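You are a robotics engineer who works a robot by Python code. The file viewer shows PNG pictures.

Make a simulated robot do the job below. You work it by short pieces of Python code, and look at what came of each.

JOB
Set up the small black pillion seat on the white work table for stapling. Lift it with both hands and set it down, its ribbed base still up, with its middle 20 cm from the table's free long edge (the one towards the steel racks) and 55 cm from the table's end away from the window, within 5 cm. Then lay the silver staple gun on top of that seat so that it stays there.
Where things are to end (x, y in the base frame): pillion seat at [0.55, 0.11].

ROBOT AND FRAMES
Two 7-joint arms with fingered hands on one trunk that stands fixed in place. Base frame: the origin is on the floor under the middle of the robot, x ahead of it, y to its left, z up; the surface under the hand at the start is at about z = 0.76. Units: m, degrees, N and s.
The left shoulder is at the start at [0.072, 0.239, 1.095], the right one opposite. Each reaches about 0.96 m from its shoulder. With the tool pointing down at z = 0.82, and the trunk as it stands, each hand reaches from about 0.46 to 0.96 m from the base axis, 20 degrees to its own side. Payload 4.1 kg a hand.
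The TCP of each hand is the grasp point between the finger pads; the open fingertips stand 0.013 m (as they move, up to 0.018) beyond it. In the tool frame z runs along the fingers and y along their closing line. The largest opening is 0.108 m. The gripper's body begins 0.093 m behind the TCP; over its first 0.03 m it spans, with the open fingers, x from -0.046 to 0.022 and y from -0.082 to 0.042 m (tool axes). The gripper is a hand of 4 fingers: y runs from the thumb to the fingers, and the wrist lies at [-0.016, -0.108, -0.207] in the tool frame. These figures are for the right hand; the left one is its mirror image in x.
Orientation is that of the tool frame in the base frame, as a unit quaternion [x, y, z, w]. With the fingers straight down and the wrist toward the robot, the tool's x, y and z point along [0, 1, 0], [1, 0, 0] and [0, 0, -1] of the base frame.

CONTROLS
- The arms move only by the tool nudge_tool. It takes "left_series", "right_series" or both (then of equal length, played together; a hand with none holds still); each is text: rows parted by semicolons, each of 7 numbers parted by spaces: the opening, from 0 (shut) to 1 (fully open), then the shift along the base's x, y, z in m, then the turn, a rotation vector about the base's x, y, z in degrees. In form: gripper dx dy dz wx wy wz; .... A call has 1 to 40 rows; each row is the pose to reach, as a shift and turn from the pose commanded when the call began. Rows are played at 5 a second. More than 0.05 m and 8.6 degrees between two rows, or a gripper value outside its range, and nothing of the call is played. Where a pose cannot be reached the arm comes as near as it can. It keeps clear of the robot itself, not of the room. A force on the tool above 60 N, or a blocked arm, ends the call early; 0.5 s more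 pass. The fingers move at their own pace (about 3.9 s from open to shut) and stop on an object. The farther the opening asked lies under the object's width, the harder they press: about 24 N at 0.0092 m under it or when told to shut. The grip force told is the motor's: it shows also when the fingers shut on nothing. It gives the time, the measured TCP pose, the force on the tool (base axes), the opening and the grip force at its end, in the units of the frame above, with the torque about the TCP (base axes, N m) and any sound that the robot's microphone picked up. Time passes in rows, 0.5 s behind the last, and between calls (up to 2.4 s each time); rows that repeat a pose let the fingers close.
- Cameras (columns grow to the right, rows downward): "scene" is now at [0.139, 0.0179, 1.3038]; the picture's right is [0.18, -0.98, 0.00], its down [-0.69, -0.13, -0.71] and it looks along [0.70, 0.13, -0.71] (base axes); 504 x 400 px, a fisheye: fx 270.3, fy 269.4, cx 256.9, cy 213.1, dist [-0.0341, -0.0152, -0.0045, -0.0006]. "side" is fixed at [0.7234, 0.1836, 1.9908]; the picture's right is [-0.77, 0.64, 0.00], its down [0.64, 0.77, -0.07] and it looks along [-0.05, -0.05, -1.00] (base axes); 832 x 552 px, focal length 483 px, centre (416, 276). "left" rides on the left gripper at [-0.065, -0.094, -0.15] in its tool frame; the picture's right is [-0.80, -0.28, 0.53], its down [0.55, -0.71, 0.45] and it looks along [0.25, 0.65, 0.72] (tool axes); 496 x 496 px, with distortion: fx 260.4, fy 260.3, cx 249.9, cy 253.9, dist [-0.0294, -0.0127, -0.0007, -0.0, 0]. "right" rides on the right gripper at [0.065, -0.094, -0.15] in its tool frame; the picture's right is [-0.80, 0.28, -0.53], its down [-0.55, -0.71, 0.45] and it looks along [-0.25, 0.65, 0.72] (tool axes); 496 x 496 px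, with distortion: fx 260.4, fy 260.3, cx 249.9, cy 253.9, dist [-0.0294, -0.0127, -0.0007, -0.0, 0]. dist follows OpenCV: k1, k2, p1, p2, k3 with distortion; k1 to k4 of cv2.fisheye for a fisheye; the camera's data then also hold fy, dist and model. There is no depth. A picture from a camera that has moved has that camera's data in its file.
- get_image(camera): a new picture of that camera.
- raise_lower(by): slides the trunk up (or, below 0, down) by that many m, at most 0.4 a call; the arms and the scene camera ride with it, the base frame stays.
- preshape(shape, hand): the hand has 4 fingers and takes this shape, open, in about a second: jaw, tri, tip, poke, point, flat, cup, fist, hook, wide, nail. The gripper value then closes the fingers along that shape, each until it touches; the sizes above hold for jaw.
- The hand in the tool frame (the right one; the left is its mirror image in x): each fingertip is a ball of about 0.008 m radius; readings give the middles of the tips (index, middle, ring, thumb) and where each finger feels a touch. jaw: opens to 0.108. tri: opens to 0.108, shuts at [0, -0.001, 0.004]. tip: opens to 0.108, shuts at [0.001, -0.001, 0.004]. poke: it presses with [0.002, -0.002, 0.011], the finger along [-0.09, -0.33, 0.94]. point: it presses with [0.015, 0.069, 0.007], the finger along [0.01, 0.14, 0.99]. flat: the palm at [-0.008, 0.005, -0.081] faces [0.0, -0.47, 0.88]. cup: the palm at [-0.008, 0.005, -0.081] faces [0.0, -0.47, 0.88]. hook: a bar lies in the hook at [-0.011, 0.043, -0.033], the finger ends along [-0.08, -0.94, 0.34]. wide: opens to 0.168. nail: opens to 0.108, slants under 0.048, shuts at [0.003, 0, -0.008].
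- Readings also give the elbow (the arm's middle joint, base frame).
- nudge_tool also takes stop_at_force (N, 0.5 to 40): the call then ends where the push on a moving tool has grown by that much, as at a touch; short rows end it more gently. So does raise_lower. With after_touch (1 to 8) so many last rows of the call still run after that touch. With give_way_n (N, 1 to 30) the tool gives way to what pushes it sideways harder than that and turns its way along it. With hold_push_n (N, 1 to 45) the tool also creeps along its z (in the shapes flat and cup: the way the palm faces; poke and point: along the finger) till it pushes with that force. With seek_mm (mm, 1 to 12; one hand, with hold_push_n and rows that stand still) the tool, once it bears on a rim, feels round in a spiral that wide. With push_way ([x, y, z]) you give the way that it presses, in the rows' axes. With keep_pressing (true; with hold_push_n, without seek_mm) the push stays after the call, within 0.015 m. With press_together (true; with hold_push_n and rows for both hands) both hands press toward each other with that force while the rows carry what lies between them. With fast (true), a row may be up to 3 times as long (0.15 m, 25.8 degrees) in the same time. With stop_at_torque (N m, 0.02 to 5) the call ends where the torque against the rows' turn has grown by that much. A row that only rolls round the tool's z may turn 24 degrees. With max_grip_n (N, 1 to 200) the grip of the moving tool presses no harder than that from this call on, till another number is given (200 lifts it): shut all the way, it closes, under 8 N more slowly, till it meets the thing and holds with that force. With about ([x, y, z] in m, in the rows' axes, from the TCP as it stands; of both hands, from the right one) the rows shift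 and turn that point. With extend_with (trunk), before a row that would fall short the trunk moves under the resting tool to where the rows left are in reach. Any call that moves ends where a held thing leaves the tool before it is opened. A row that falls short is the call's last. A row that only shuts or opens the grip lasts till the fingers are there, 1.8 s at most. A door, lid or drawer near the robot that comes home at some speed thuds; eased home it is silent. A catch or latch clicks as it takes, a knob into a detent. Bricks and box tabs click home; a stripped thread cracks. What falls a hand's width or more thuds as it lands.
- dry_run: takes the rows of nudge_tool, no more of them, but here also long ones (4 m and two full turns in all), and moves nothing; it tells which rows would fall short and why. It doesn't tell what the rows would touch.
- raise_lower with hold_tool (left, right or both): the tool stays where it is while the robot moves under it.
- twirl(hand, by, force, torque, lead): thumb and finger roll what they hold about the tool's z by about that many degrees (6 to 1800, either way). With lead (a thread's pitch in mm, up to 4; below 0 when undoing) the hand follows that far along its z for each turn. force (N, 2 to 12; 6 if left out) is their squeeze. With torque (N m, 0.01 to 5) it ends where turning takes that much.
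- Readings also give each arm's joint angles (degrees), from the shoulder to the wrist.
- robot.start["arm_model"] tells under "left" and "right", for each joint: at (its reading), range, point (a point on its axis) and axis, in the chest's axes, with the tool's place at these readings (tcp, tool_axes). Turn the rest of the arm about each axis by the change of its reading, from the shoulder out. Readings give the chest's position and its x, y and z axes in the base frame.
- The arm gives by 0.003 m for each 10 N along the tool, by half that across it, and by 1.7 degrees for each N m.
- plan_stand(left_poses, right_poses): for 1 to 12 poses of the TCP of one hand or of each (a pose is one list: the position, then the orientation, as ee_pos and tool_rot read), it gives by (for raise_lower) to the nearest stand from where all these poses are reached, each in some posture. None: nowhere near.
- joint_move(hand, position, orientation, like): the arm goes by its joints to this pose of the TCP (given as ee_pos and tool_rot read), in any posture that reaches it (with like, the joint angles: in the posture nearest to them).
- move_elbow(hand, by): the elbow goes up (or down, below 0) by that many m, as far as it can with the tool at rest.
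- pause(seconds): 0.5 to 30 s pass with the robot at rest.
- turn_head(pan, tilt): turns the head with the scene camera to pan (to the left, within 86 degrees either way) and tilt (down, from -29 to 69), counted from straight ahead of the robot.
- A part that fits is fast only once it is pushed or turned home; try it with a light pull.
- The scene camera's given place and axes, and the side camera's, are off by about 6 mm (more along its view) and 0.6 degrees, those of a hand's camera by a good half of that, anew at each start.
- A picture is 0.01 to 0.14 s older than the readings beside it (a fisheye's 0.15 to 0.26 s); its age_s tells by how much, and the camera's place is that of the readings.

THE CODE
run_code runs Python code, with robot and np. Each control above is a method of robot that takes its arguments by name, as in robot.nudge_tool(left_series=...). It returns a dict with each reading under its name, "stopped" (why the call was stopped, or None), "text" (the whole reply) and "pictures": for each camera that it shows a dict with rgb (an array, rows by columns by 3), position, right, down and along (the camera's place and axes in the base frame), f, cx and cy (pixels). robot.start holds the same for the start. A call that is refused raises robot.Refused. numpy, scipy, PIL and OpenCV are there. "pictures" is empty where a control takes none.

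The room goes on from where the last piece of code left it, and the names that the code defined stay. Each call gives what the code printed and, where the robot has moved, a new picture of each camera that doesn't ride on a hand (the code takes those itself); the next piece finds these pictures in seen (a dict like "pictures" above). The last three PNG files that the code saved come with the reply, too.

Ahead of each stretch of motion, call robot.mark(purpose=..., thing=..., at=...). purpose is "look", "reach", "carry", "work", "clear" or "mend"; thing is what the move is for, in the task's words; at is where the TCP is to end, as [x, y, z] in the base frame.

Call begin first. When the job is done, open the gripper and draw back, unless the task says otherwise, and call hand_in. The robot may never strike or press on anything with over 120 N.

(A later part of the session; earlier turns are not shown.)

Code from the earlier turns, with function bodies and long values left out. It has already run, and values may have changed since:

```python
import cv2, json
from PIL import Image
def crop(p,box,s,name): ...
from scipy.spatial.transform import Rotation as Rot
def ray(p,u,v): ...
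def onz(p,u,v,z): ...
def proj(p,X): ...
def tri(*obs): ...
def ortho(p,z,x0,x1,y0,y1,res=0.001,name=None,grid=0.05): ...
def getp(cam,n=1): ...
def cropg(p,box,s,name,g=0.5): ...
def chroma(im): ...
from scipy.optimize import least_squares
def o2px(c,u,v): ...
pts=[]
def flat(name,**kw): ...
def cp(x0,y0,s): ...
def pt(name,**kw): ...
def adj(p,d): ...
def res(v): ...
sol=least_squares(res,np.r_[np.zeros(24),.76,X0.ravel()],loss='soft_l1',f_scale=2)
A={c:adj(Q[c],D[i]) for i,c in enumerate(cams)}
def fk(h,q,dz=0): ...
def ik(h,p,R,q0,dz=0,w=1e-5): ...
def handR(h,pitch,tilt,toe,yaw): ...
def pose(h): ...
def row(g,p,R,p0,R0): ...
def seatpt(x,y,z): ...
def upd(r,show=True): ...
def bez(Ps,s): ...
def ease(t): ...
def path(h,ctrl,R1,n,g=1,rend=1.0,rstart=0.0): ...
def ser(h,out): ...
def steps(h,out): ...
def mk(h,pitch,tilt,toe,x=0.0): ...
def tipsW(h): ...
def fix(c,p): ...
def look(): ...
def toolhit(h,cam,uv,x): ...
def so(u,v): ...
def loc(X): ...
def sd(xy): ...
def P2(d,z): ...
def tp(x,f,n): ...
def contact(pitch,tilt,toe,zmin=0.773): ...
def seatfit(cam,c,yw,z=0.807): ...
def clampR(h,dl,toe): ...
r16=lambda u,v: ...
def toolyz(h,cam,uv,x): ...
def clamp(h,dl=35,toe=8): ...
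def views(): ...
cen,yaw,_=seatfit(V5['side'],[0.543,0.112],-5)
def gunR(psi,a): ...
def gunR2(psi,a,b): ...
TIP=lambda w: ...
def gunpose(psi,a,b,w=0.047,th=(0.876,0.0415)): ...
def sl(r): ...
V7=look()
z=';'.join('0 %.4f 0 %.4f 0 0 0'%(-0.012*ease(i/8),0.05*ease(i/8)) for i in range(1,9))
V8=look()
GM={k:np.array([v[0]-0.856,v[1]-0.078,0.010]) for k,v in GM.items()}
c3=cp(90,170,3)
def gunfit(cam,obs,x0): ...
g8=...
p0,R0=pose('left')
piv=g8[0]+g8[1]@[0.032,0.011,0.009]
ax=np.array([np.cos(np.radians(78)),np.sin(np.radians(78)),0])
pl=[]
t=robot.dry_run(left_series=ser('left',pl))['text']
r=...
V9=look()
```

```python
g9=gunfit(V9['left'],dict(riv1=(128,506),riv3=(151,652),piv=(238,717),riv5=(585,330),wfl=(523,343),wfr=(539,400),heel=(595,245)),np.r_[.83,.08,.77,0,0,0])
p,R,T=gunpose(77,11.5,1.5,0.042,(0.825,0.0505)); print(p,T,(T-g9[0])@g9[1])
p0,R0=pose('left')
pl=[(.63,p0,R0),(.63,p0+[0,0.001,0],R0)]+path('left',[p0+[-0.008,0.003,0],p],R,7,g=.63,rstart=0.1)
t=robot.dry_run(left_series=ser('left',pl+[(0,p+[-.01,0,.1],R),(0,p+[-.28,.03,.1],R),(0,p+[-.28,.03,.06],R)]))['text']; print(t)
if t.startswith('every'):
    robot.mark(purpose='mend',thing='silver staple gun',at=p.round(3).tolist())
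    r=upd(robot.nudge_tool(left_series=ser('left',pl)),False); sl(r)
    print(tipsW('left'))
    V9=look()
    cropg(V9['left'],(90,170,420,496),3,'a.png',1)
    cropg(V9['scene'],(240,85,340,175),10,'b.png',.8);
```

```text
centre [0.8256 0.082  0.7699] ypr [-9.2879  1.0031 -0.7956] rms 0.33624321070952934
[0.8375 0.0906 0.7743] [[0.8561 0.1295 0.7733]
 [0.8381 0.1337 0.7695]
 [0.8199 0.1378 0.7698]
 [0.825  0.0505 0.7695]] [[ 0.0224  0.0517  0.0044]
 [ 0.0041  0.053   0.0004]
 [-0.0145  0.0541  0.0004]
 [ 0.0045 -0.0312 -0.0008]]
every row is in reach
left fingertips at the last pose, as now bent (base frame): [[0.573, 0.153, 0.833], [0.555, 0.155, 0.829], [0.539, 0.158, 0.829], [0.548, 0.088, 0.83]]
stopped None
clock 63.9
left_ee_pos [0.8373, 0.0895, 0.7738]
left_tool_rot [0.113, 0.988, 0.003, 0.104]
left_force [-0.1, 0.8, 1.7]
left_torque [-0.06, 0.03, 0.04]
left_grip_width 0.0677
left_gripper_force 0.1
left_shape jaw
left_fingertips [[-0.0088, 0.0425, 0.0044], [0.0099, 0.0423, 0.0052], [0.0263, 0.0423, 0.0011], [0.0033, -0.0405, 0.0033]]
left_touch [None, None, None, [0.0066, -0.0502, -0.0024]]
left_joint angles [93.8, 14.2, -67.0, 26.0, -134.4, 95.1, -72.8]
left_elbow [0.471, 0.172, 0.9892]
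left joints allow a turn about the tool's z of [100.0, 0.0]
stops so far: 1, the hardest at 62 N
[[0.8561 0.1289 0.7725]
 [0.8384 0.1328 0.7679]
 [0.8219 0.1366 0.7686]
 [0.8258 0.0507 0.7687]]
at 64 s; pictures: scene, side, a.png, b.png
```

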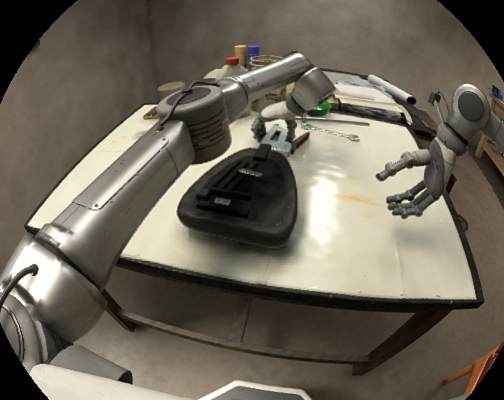

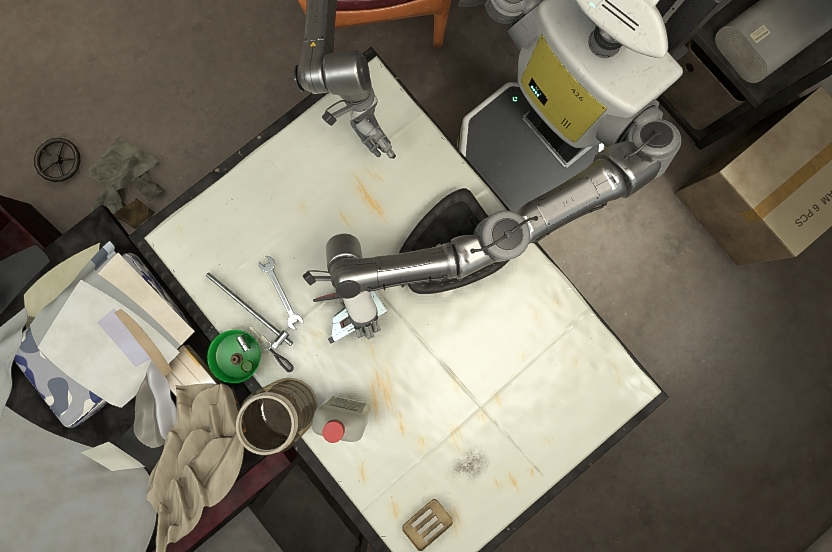

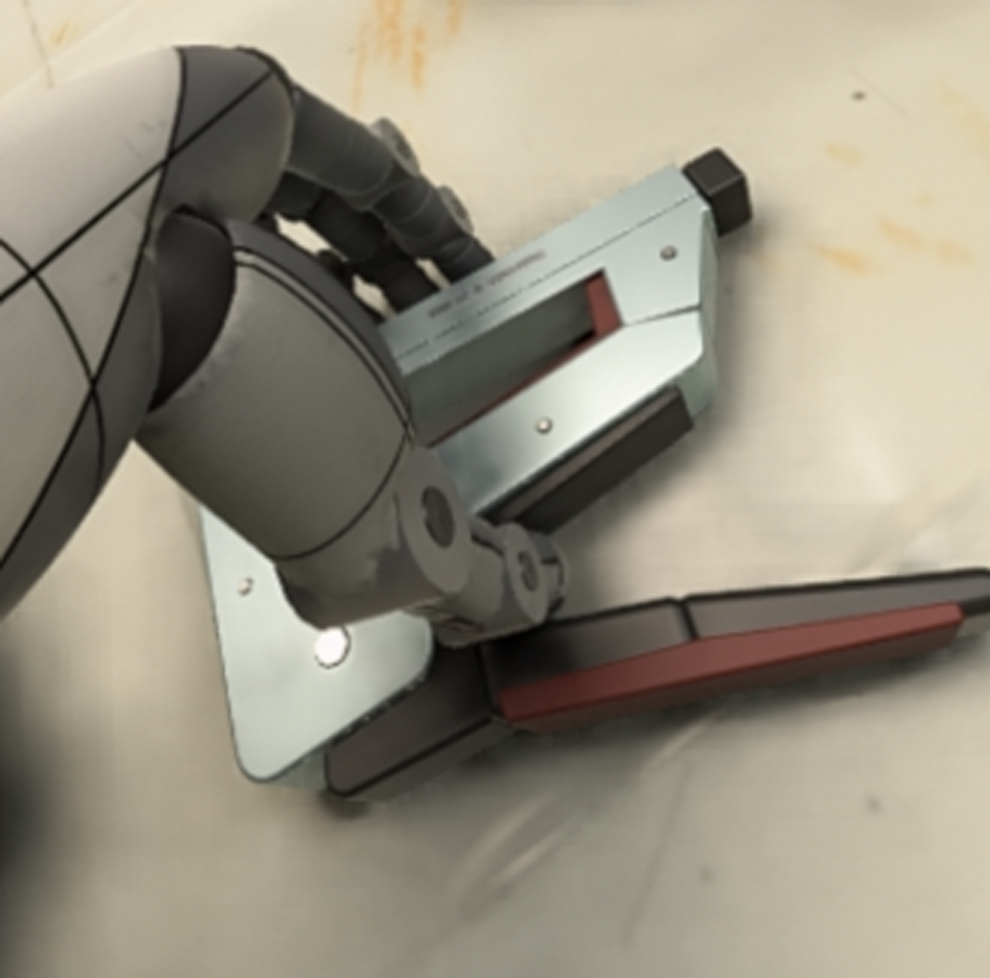

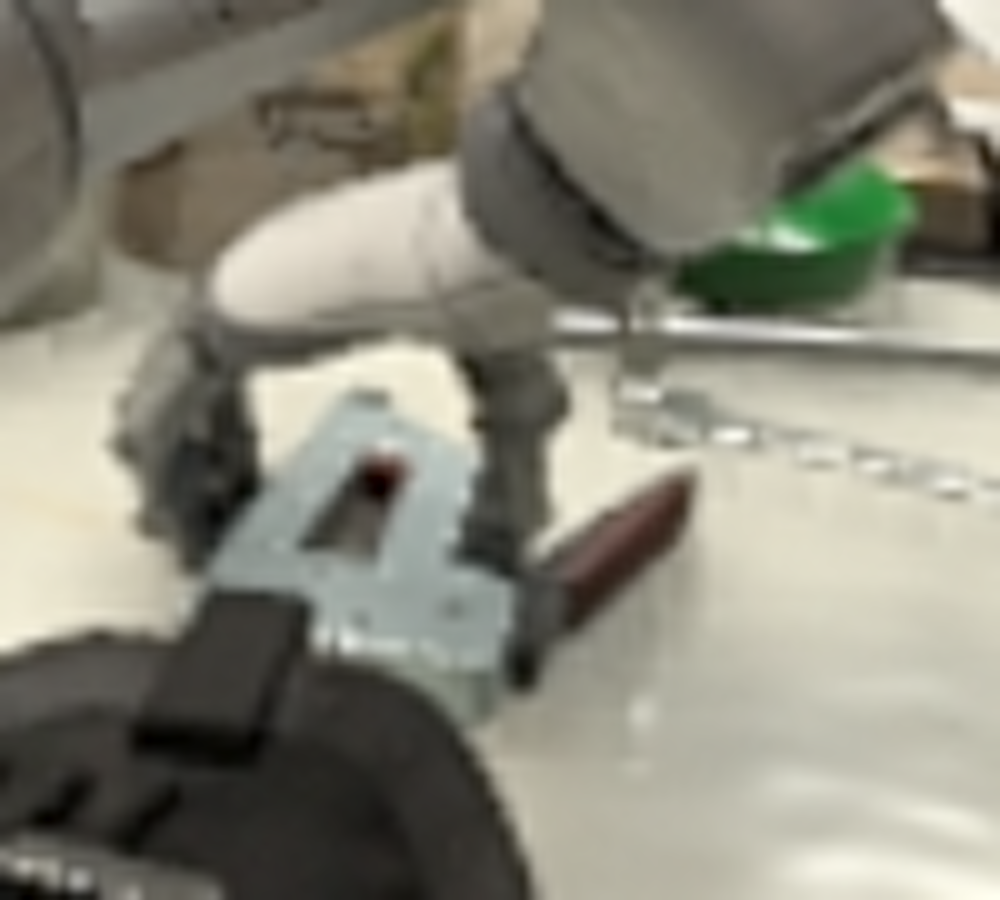

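```python
r=upd(robot.nudge_tool(left_series=';'.join(['0 0 0.001 0.0008 0 0 0']*4)),False); sl(r)
pGr,RGr=pose('left'); print(tipsW('left'))
V10=look(); cropg(V10['left'],(90,170,420,496),3,'c.png',1)
if r['left_gripper_force']>18 and 0.045<r['left_grip_width']<0.066:
    robot.mark(purpose='carry',thing='silver staple gun',at=[0.55,0.115,0.845])
    z=';'.join('0 %.4f 0 %.4f 0 0 0'%(-0.008*ease(i/8),0.06*ease(i/8)) for i in range(1,9))
    r=upd(robot.nudge_tool(left_series=z),False); sl(r)
    V11=look()
    cropg(V11['left'],(90,170,420,496),3,'a.png',1)
    cropg(V11['scene'],(240,75,340,165),10,'b.png',.8);
```

```text
stopped None
clock 65.1
left_ee_pos [0.8373, 0.0899, 0.7735]
left_tool_rot [0.113, 0.988, 0.003, 0.104]
left_force [0.6, -1.1, 0.4]
left_mean force [-0.16, 0.14, 0.37]
left_torque [-0.07, -0.01, 0.09]
left_grip_width 0.0541
left_gripper_force 23.9
left_shape jaw
left_fingertips [[-0.0091, 0.0365, 0.0049], [0.0088, 0.0365, 0.0045], [0.0269, 0.0357, -0.0001], [0.0033, -0.0348, 0.0026]]
left_touch [[-0.0083, 0.0317, 0.0042], [0.0089, 0.0316, 0.0052], [0.0266, 0.0299, 0.0002], [0.0047, -0.0295, 0.0026]]
left_joint angles [93.8, 14.4, -67.1, 26.4, -134.3, 95.2, -72.7]
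left_elbow [0.4698, 0.1734, 0.9899]
left joints allow a turn about the tool's z of [100.0, 0.0]
stops so far: 1, the hardest at 62 N
[[0.8551 0.1233 0.7716]
 [0.838  0.1274 0.7684]
 [0.8196 0.1307 0.7691]
 [0.8269 0.0567 0.7693]]
stopped None
clock 67.2
left_ee_pos [0.829, 0.0914, 0.8365]
left_tool_rot [0.113, 0.988, 0.006, 0.106]
left_force [0.1, 0.3, -5.9]
left_torque [0.04, -0.09, 0.01]
left_grip_width 0.0512
left_gripper_force 24.0
left_shape jaw
left_fingertips [[-0.0091, 0.0365, 0.0049], [0.0093, 0.0353, 0.004], [0.0269, 0.0357, -0.0001], [0.0033, -0.0348, 0.0026]]
left_touch [[-0.0095, 0.0313, 0.0035], [0.0082, 0.0298, 0.0033], [0.0266, 0.0296, -0.0003], [0.0044, -0.0299, 0.0035]]
left_joint angles [97.9, 17.4, -67.1, 29.9, -132.2, 100.0, -73.9]
left_elbow [0.4681, 0.1878, 1.0219]
left joints allow a turn about the tool's z of [100.0, -10.0]
stops so far: 1, the hardest at 62 N
at 67 s; pictures: scene, side, c.png, a.png, b.png
```

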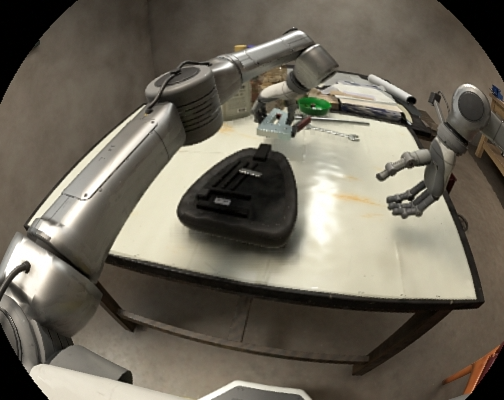

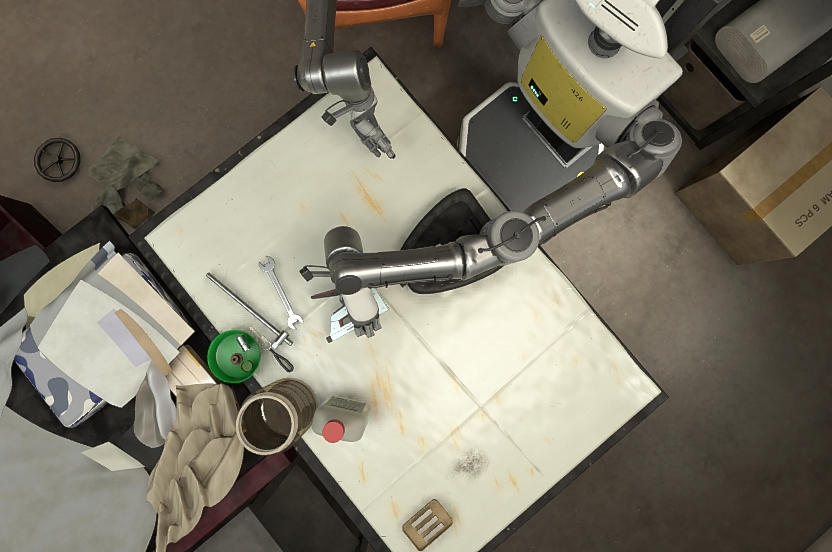

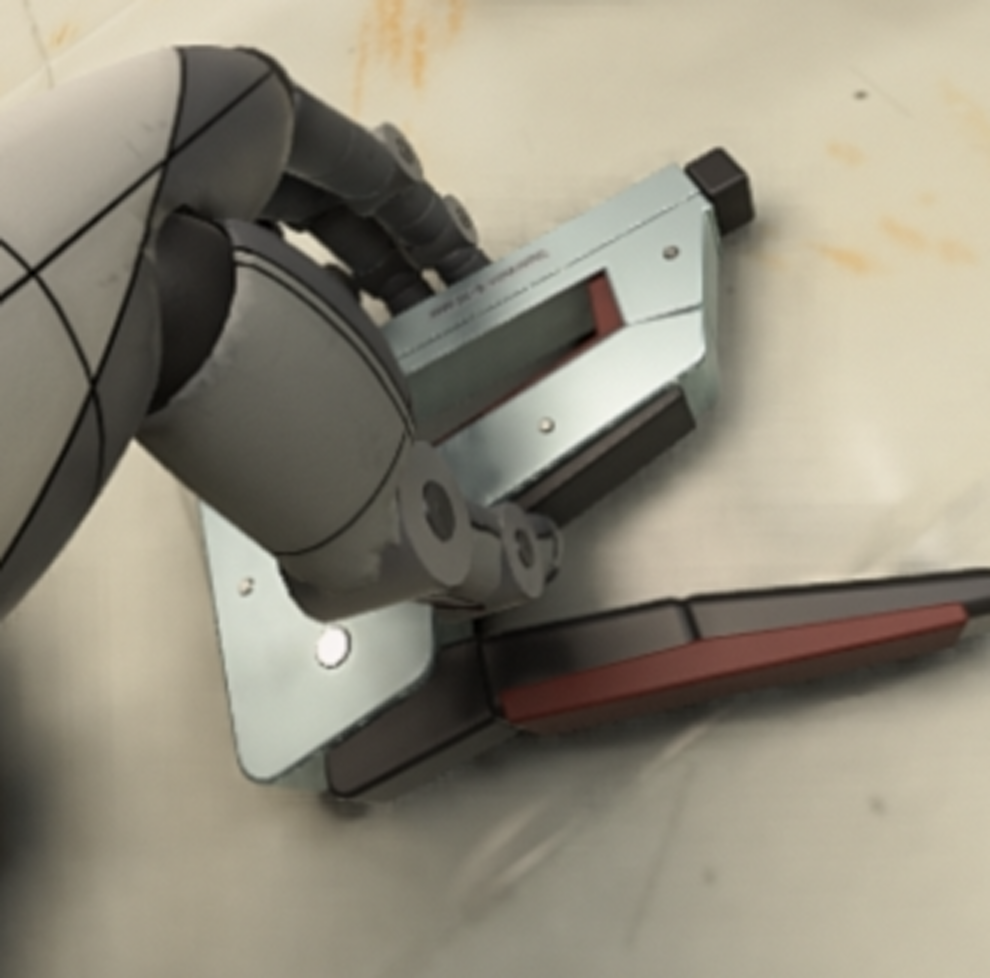

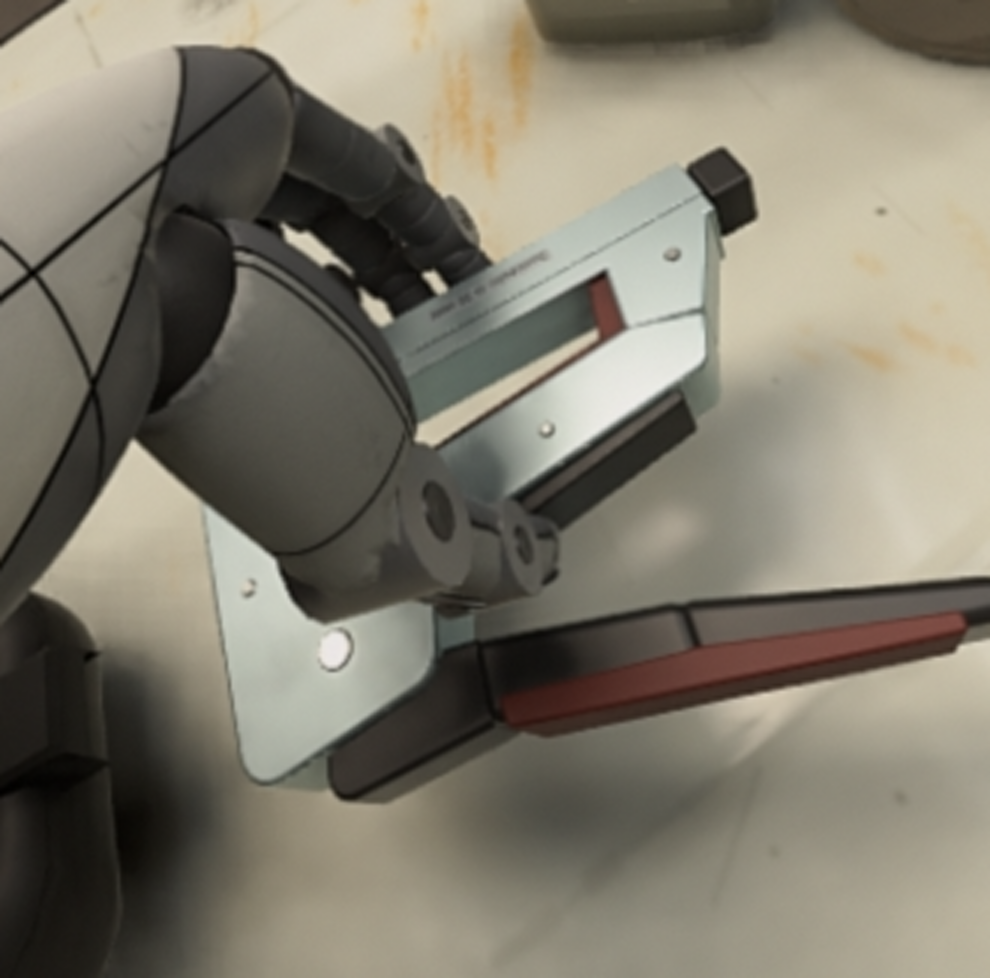

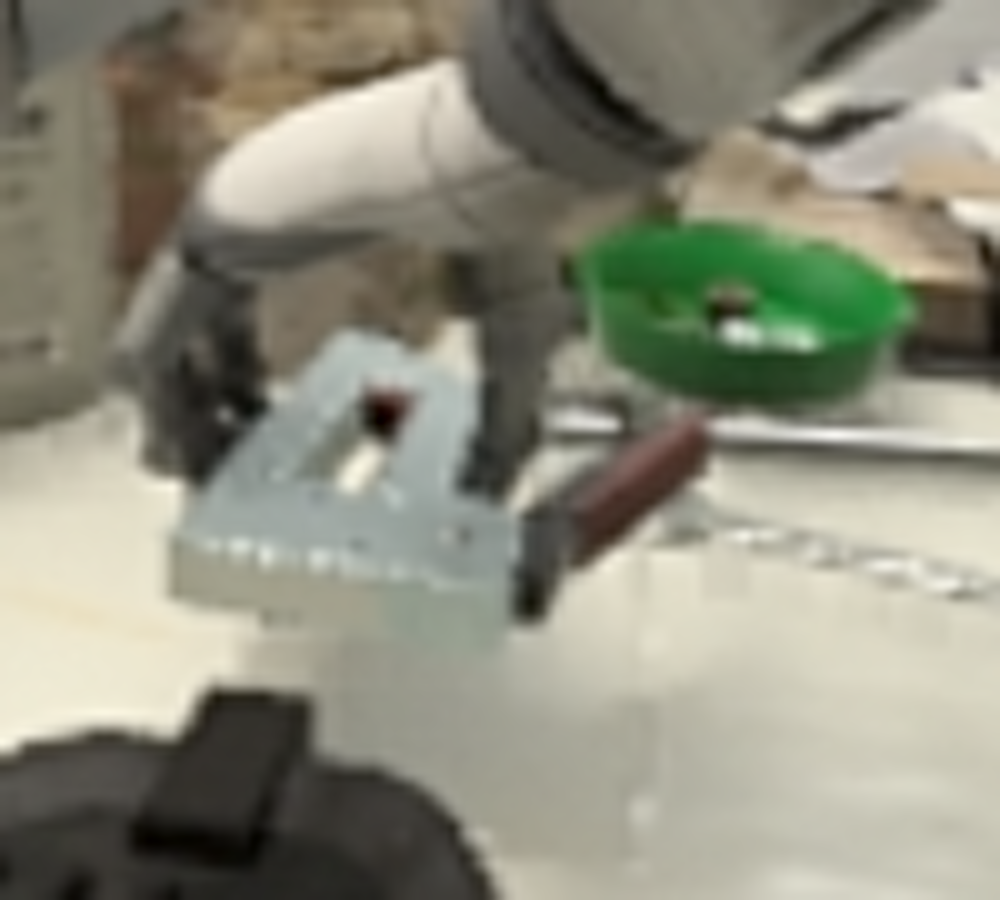

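```python
p0,R0=pose('left')
tgt=seatpt(-0.019,-0.002,0.858)+[0.012,0.008,0]; print(tgt)
pl=path('left',[p0+[-0.01,0,0.075],tgt+[0.02,0,0.06],tgt],R0,19,g=0); print(steps('left',pl),[x[1].round(3).tolist() for x in pl])
t=robot.dry_run(left_series=ser('left',pl+[(0,tgt-[0,0,.03],R0)]))['text']; print(t)
if t.startswith('every'):
    robot.mark(purpose='carry',thing='silver staple gun',at=(tgt-[0,0,0.014]).round(3).tolist())
    r=upd(robot.nudge_tool(left_series=ser('left',pl)),False); sl(r)
    V12=look(); cropg(V12['left'],(90,170,420,496),3,'c.png',1)
    a=cropg(V11['left'],(270,250,320,315),1,None,1).astype(np.float32).mean(2); b=cropg(V12['left'],(264,244,326,321),1,None,1).astype(np.float32).mean(2)
    m=cv2.matchTemplate(b,a,cv2.TM_CCOEFF_NORMED); print(cv2.minMaxLoc(m))
    if not r['stopped'] and r['left_force'][2]<-4 and m.max()>0.6:
        z=';'.join('0 0 0 %.4f 0 0 0'%(-0.002*i) for i in range(1,14))
        r=upd(robot.nudge_tool(left_series=z,stop_at_force=5),False); sl(r)
    V13=look(); cropg(V13['left'],(0,100,496,496),2,'a.png',.7); cropg(V13['scene'],(160,110,320,260),6,'b.png',.6)
```

```text
[0.5359 0.1196 0.858 ]
(np.float64(0.026), 0) [[0.829, 0.091, 0.839], [0.826, 0.092, 0.846], [0.82, 0.092, 0.856], [0.808, 0.093, 0.866], [0.792, 0.095, 0.876], [0.772, 0.097, 0.883], [0.75, 0.099, 0.889], [0.726, 0.102, 0.894], [0.7, 0.104, 0.897], [0.675, 0.107, 0.898], [0.649, 0.109, 0.898], [0.624, 0.112, 0.896], [0.601, 0.114, 0.893], [0.581, 0.116, 0.888], [0.563, 0.118, 0.882], [0.55, 0.119, 0.875], [0.541, 0.119, 0.867], [0.537, 0.12, 0.86], [0.536, 0.12, 0.858]]
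every row is in reach
left fingertips at the last pose, as now bent (base frame): [[0.553, 0.152, 0.826], [0.536, 0.155, 0.822], [0.518, 0.159, 0.822], [0.526, 0.086, 0.822]]
stopped None
clock 72.2
left_ee_pos [0.5352, 0.1209, 0.8578]
left_tool_rot [0.113, 0.988, 0.006, 0.106]
left_force [-0.4, -0.3, -6.3]
left_torque [0.04, -0.03, 0.02]
left_grip_width 0.0509
left_gripper_force 24.1
left_shape jaw
left_fingertips [[-0.0091, 0.0365, 0.0049], [0.0105, 0.0355, 0.0048], [0.0269, 0.0357, -0.0001], [0.0033, -0.0348, 0.0026]]
left_touch [[-0.0094, 0.0312, 0.0035], [0.0085, 0.0302, 0.0039], [0.0268, 0.0296, -0.0003], [0.0044, -0.0302, 0.0028]]
left_joint angles [121.4, 44.6, -103.3, 107.1, -85.4, 98.3, -21.7]
left_elbow [0.3952, 0.3182, 1.1914]
left joints allow a turn about the tool's z of [120.0, -230.0]
stops so far: 1, the hardest at 62 N
(0.2926979064941406, 0.910209059715271, (0, 0), (6, 6))
stopped stopped in row 7 (left hand): the force on the tool changed by as much as was asked; the commanded pose now lies on the row's line, as far along as the tool got
clock 74.1
left_ee_pos [0.5359, 0.1193, 0.8483]
left_tool_rot [0.113, 0.988, 0.004, 0.105]
left_force [0.3, 0.3, -2.9]
left_torque [0.0, -0.07, -0.02]
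left_grip_width 0.0509
left_gripper_force 24.6
left_shape jaw
left_fingertips [[-0.0091, 0.0365, 0.0049], [0.0089, 0.0348, 0.0051], [0.0269, 0.0357, -0.0001], [0.0033, -0.0348, 0.0026]]
left_touch [[-0.0089, 0.0315, 0.004], [0.0093, 0.0293, 0.0043], [0.0268, 0.0288, 0.0002], [0.0043, -0.03, 0.0035]]
left_joint angles [120.5, 44.2, -103.4, 107.3, -86.0, 97.8, -20.9]
left_elbow [0.3976, 0.3165, 1.19]
left joints allow a turn about the tool's z of [120.0, -220.0]
stopped in row 7 (left hand): the force on the tool changed by as much as was asked; the commanded pose now lies on the row's line, as far along as the tool got
at 74 s; pictures: scene, side, c.png, a.png, b.png
```

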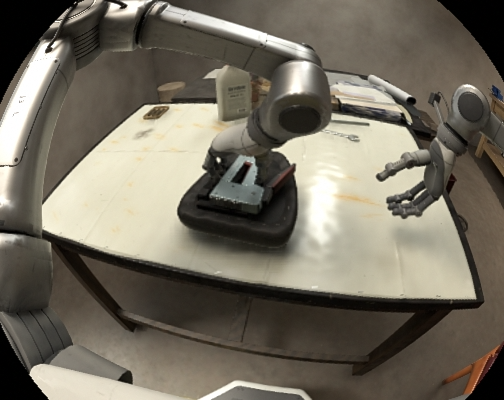

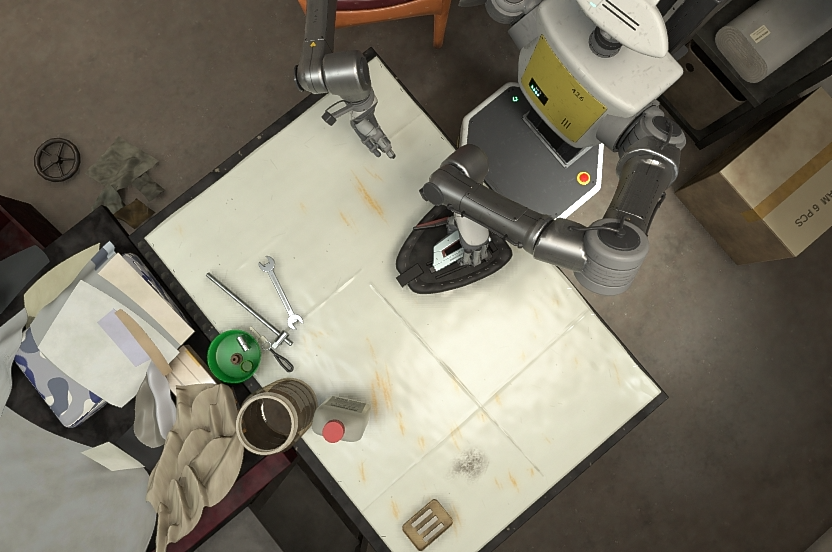

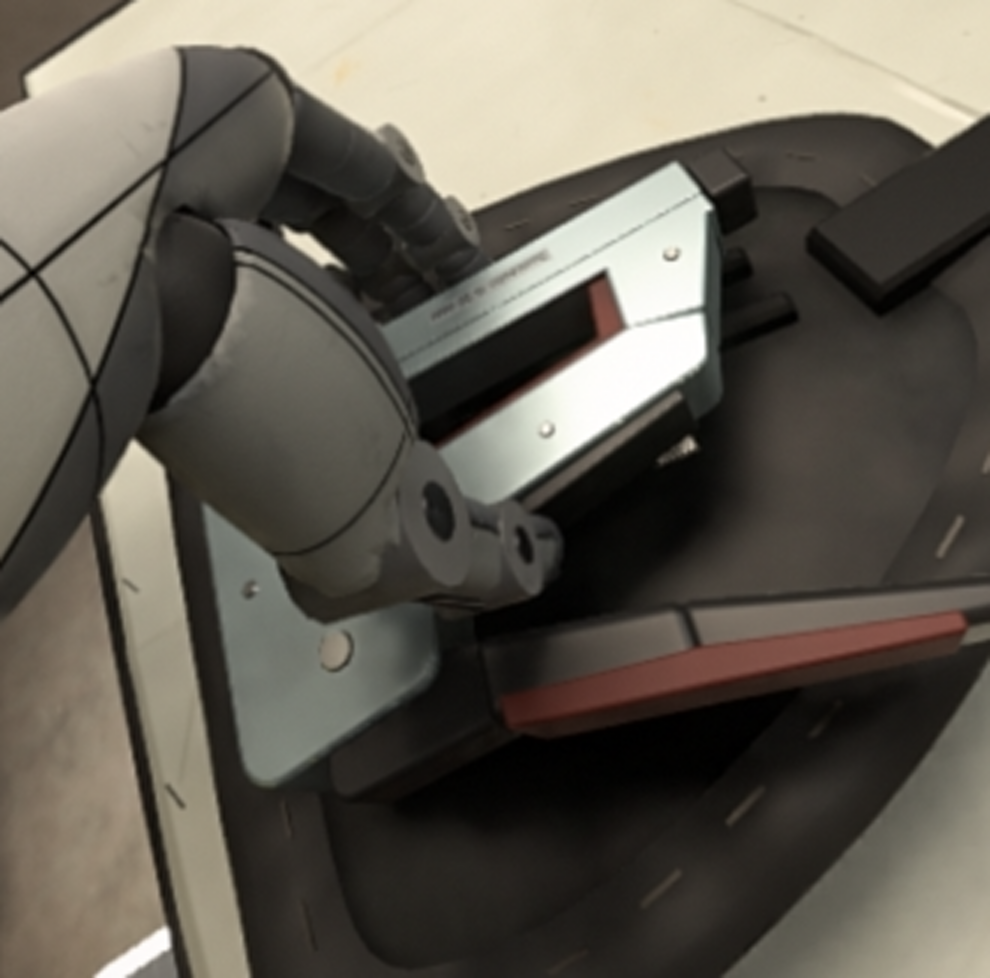

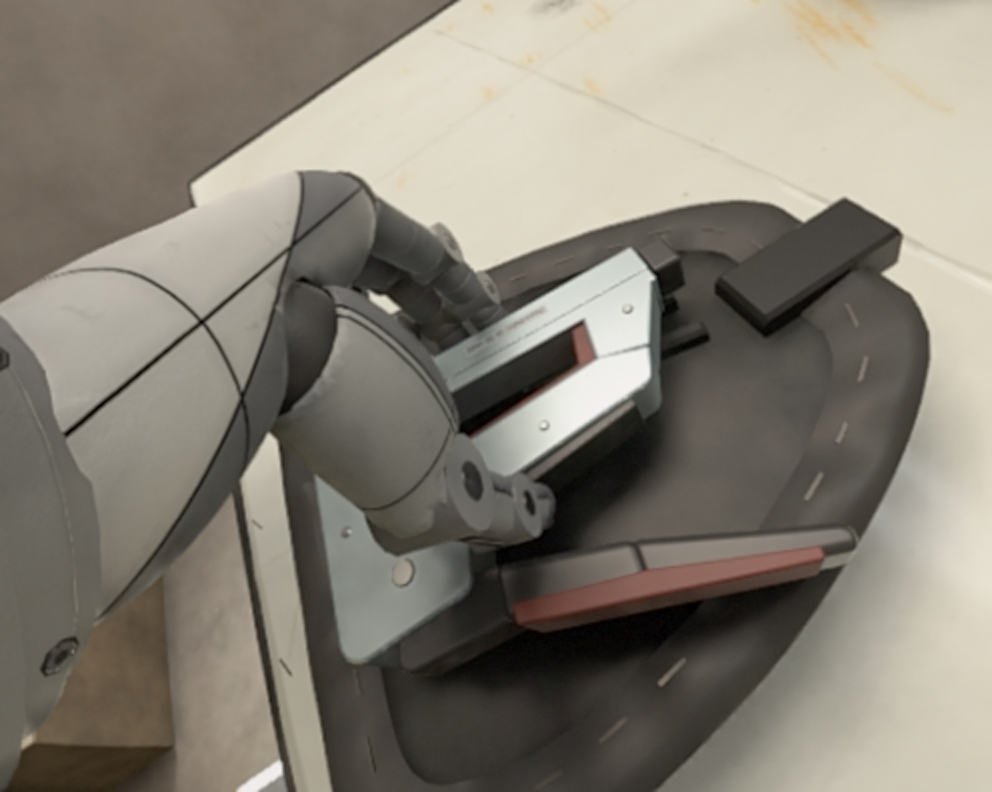

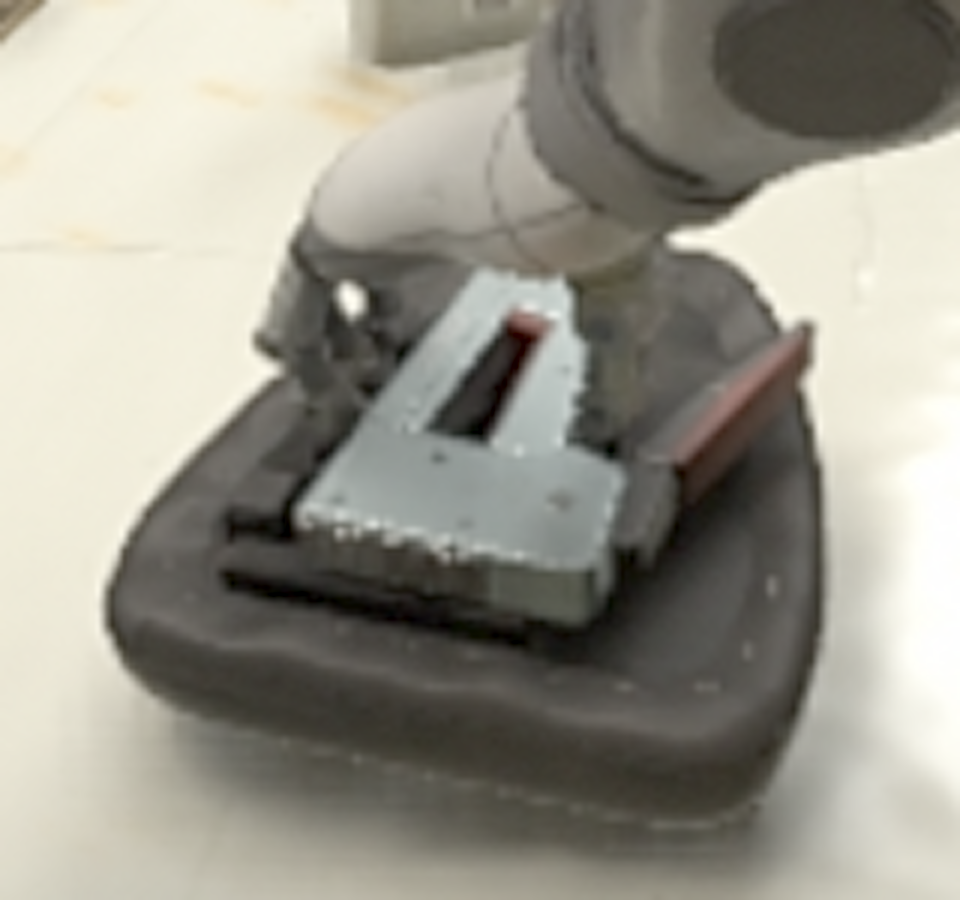

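```python
r=upd(robot.nudge_tool(left_series='0 0 0 -0.001 0 -0.9 0;0 -0.0003 0 -0.002 0 -1.8 0;0 -0.0005 0 -0.003 0 -2.7 0'),False); sl(r)
if not r['stopped'] and r['left_force'][2]>-2.5:
    robot.mark(purpose='clear',thing='silver staple gun',at=[0.55,0.2,0.99])
    r=upd(robot.nudge_tool(left_series='0.58 0 0 0 0 0 0;0.58 0 0 0 0 0 0'),False); sl(r)
V13=look(); cropg(V13['left'],(0,100,496,496),2,'a.png',.7); cropg(V13['scene'],(160,110,320,260),6,'b.png',.6);
```

```text
stopped None
clock 75.2
left_ee_pos [0.5349, 0.1197, 0.8481]
left_tool_rot [0.114, 0.985, 0.005, 0.126]
left_force [-0.2, 1.5, 4.2]
left_torque [-0.11, 0.1, -0.02]
left_grip_width 0.0506
left_gripper_force 24.2
left_shape jaw
left_fingertips [[-0.0091, 0.0365, 0.0049], [0.0087, 0.0356, 0.0053], [0.0269, 0.0357, -0.0001], [0.0033, -0.0348, 0.0026]]
left_touch [[-0.0087, 0.0312, 0.0047], [0.0089, 0.0296, 0.0037], [0.0271, 0.0291, -0.0009], [0.0042, -0.0312, 0.0045]]
left_joint angles [120.8, 44.0, -103.5, 108.9, -87.5, 97.4, -18.0]
left_elbow [0.3978, 0.315, 1.1884]
left joints allow a turn about the tool's z of [120.0, -220.0]
stops so far: 1, the hardest at 62 N
stopped None
clock 78.0
left_ee_pos [0.5353, 0.1182, 0.8489]
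left_tool_rot [0.114, 0.986, 0.006, 0.124]
left_force [0.8, 0.0, -0.3]
left_mean force [0.24, -0.03, -1.17]
left_torque [-0.05, 0.01, -0.01]
left_grip_width 0.0641
left_gripper_force 0.1
left_shape jaw
left_fingertips [[-0.009, 0.0406, 0.0041], [0.0088, 0.0388, 0.0053], [0.0275, 0.0397, -0.0003], [0.0036, -0.0399, 0.0029]]
left_joint angles [120.9, 44.1, -103.4, 108.8, -87.2, 97.5, -18.4]
left_elbow [0.3955, 0.3165, 1.1908]
left joints allow a turn about the tool's z of [120.0, -220.0]
stops so far: 1, the hardest at 62 N
at 78 s; pictures: scene, side, a.png, b.png
```

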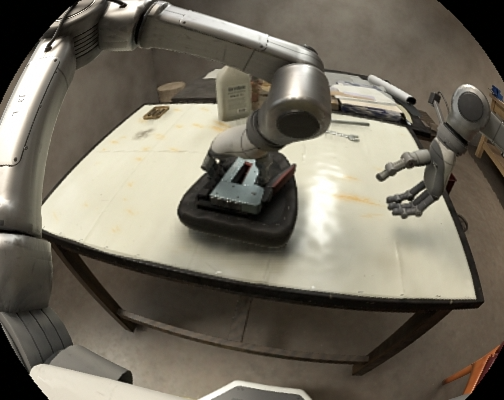

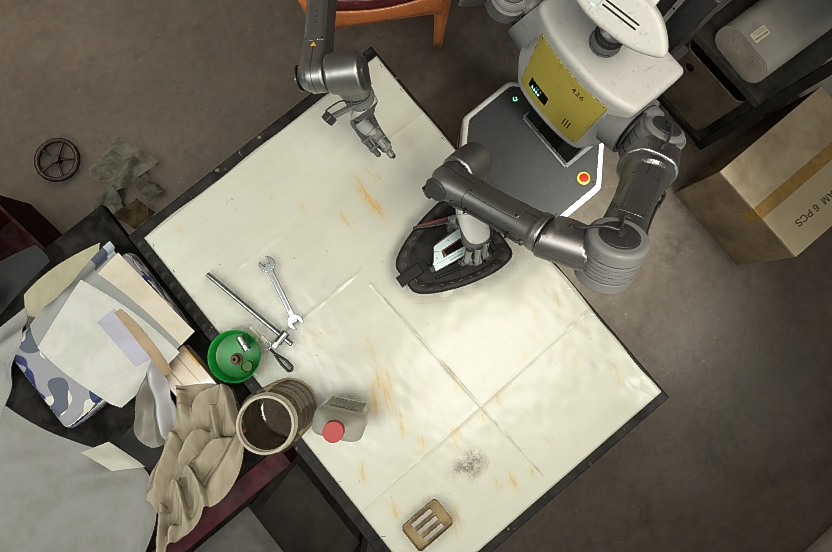

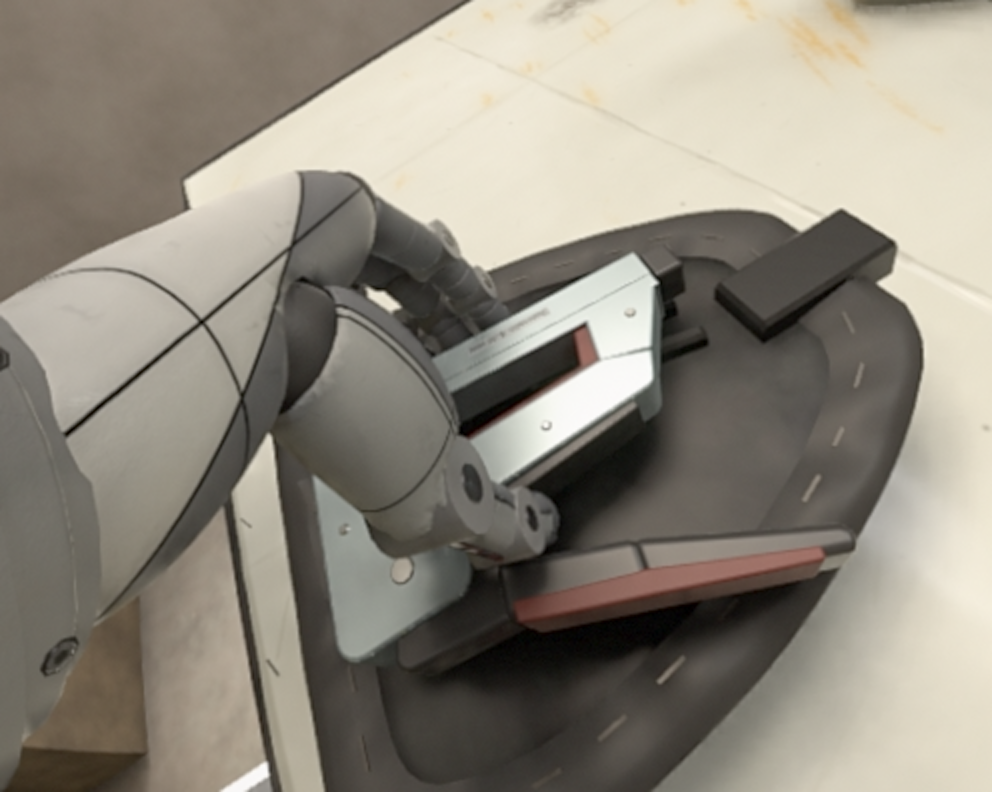

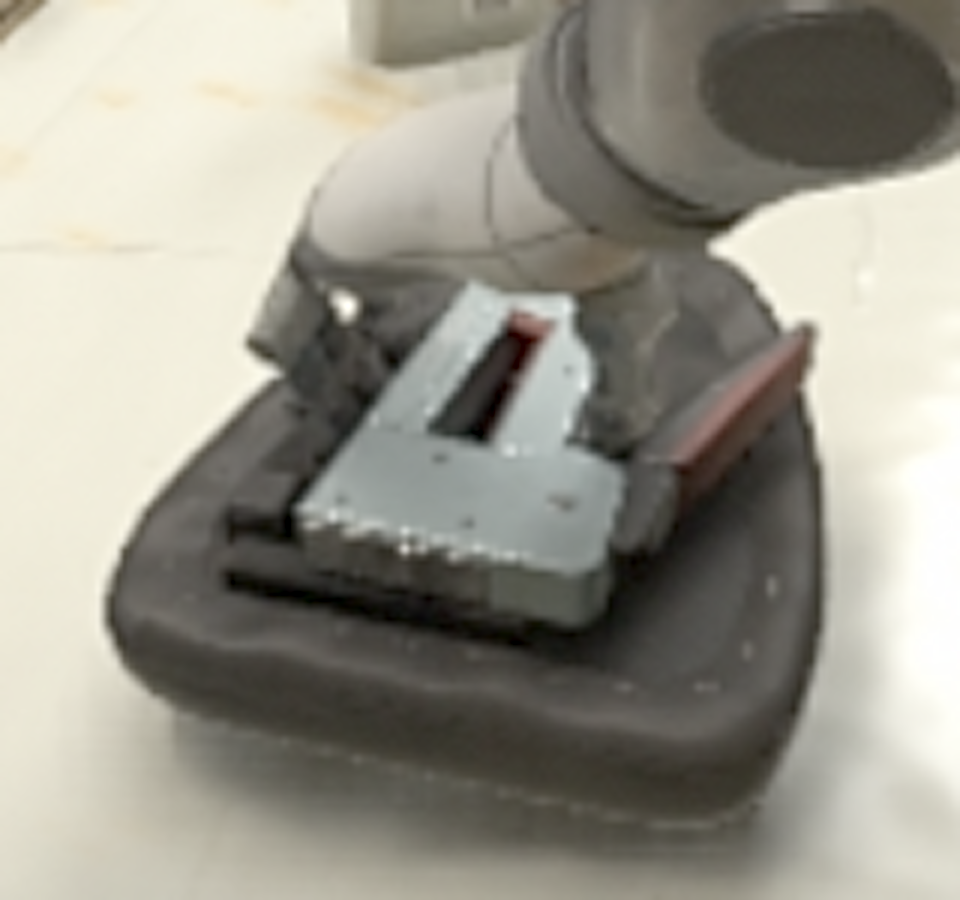

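```python
p0,R0=pose('left')
rows=[(.58,.0015,.0005,.002),(.58,.003,.001,.008),(.58,.004,.001,.018),(.58,.004,.002,.032),(.58,.004,.007,.048),(1,.004,.02,.064),(1,.005,.04,.078),(1,.006,.07,.088),(1,.008,.105,.095),(1,.01,.14,.099),(1,.012,.175,.1),(1,.013,.2,.1),(1,.014,.22,.1),(1,.015,.23,.1)]
z=';'.join('%.2f %.4f %.4f %.4f 0 0 0'%x for x in rows)
t=robot.dry_run(left_series=z)['text']; print(t)
if t.startswith('every'):
    robot.mark(purpose='clear',thing='silver staple gun',at=(p0+rows[-1][1:]).round(3).tolist())
    r=upd(robot.nudge_tool(left_series=z),False); sl(r)
V14=look(); print(seatfit(V14['side'],cen,yaw))
ortho(V14['side'],0.82,0.33,0.78,-0.14,0.36,0.0006,'a.png',0.05); cropg(V14['scene'],(160,110,320,260),6,'b.png',.6)
Image.fromarray(np.vstack([ortho(c,0.76,0.85,1.25,-0.45,0.75,0.00125,None,0.1) for c in(A['side'],V14['side'])])).save('c.png')
```

```text
every row is in reach
left fingertips at the last pose, as now bent (base frame): [[0.569, 0.386, 0.945], [0.552, 0.389, 0.939], [0.534, 0.393, 0.94], [0.539, 0.311, 0.939]]
stopped None
clock 81.8
left_ee_pos [0.5494, 0.3495, 0.9442]
left_tool_rot [0.113, 0.985, 0.006, 0.128]
left_force [-0.6, 0.0, -0.4]
left_torque [-0.03, 0.01, 0.02]
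left_grip_width 0.1033
left_gripper_force 0.2
left_shape jaw
left_fingertips [[-0.0088, 0.061, 0.0036], [0.009, 0.0609, 0.0035], [0.0273, 0.0621, 0.0013], [0.0065, -0.0604, 0.0018]]
left_joint angles [126.8, 80.6, -106.9, 111.5, -97.5, 98.8, -52.2]
left_elbow [0.2544, 0.5123, 1.1845]
left joints allow a turn about the tool's z of [90.0, -250.0]
stops so far: 1, the hardest at 62 N
(array([0.543 , 0.1118]), np.float64(-5.121312458588039), np.float64(224.6042938232422))
at 82 s; pictures: scene, side, a.png, b.png, c.png
```

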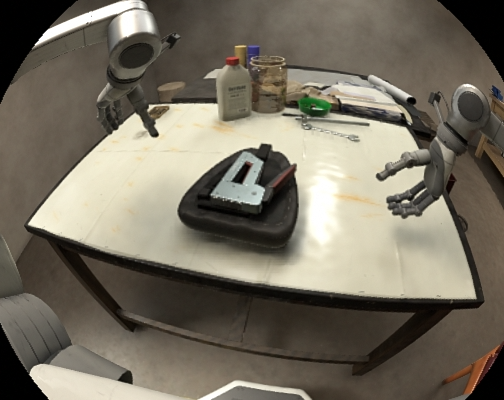

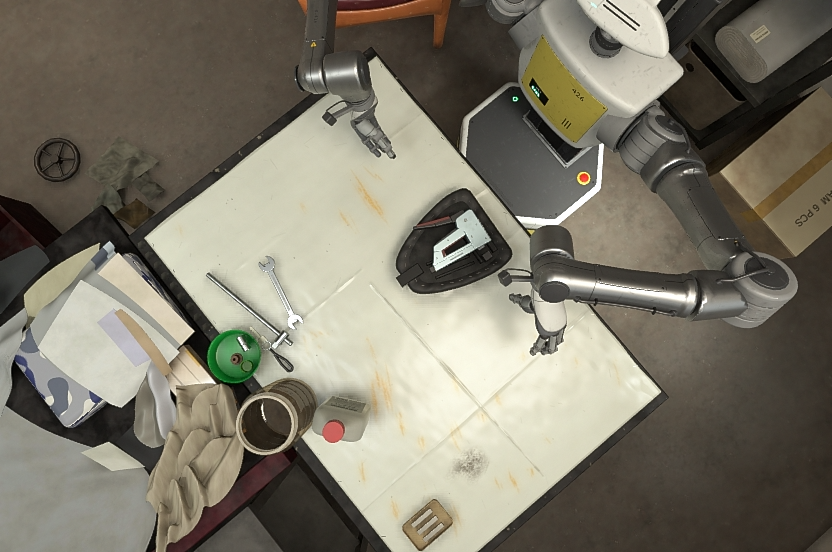

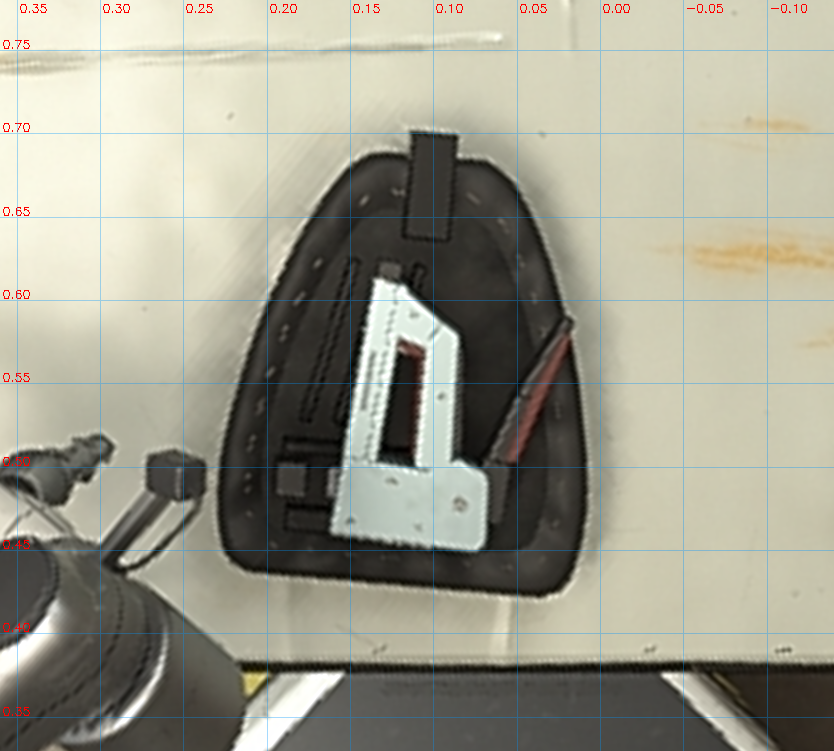

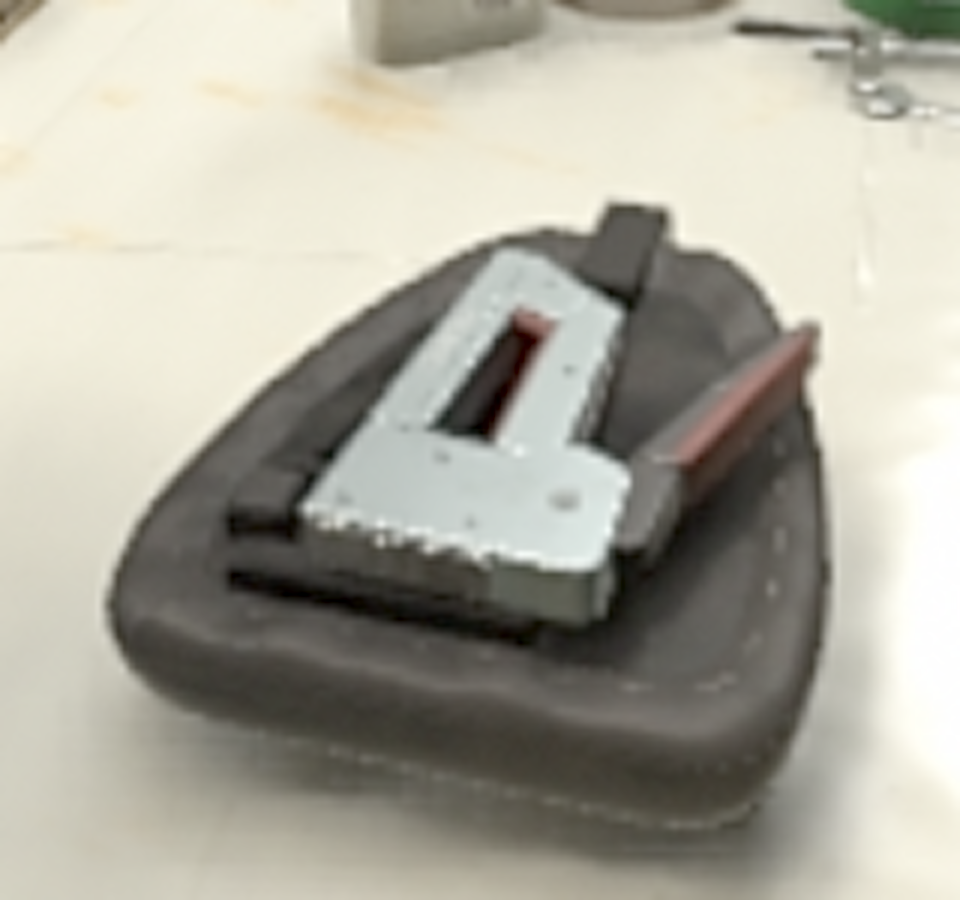

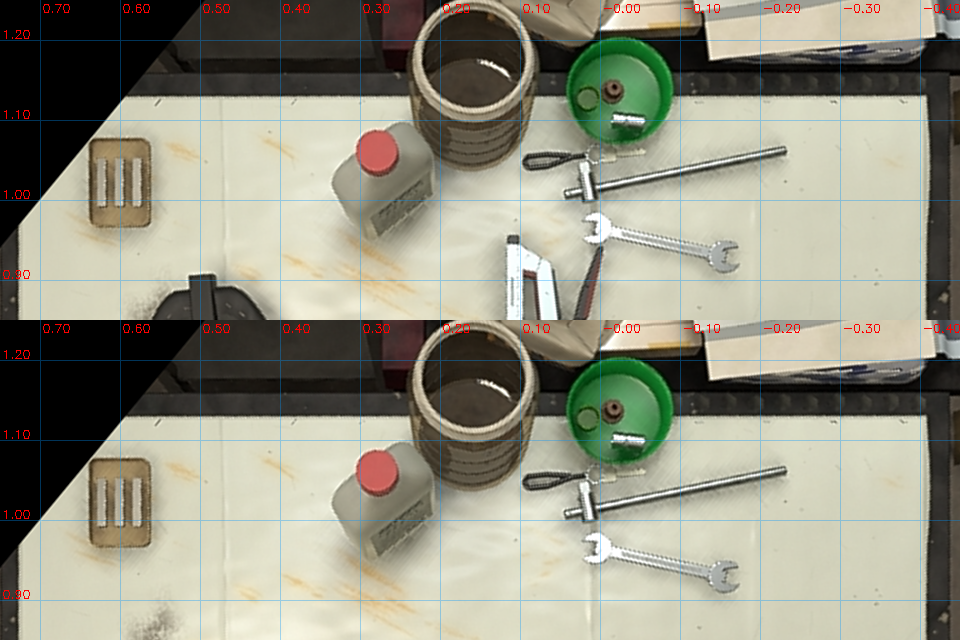

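Request:
hand_in()

```text
Handed in.
```

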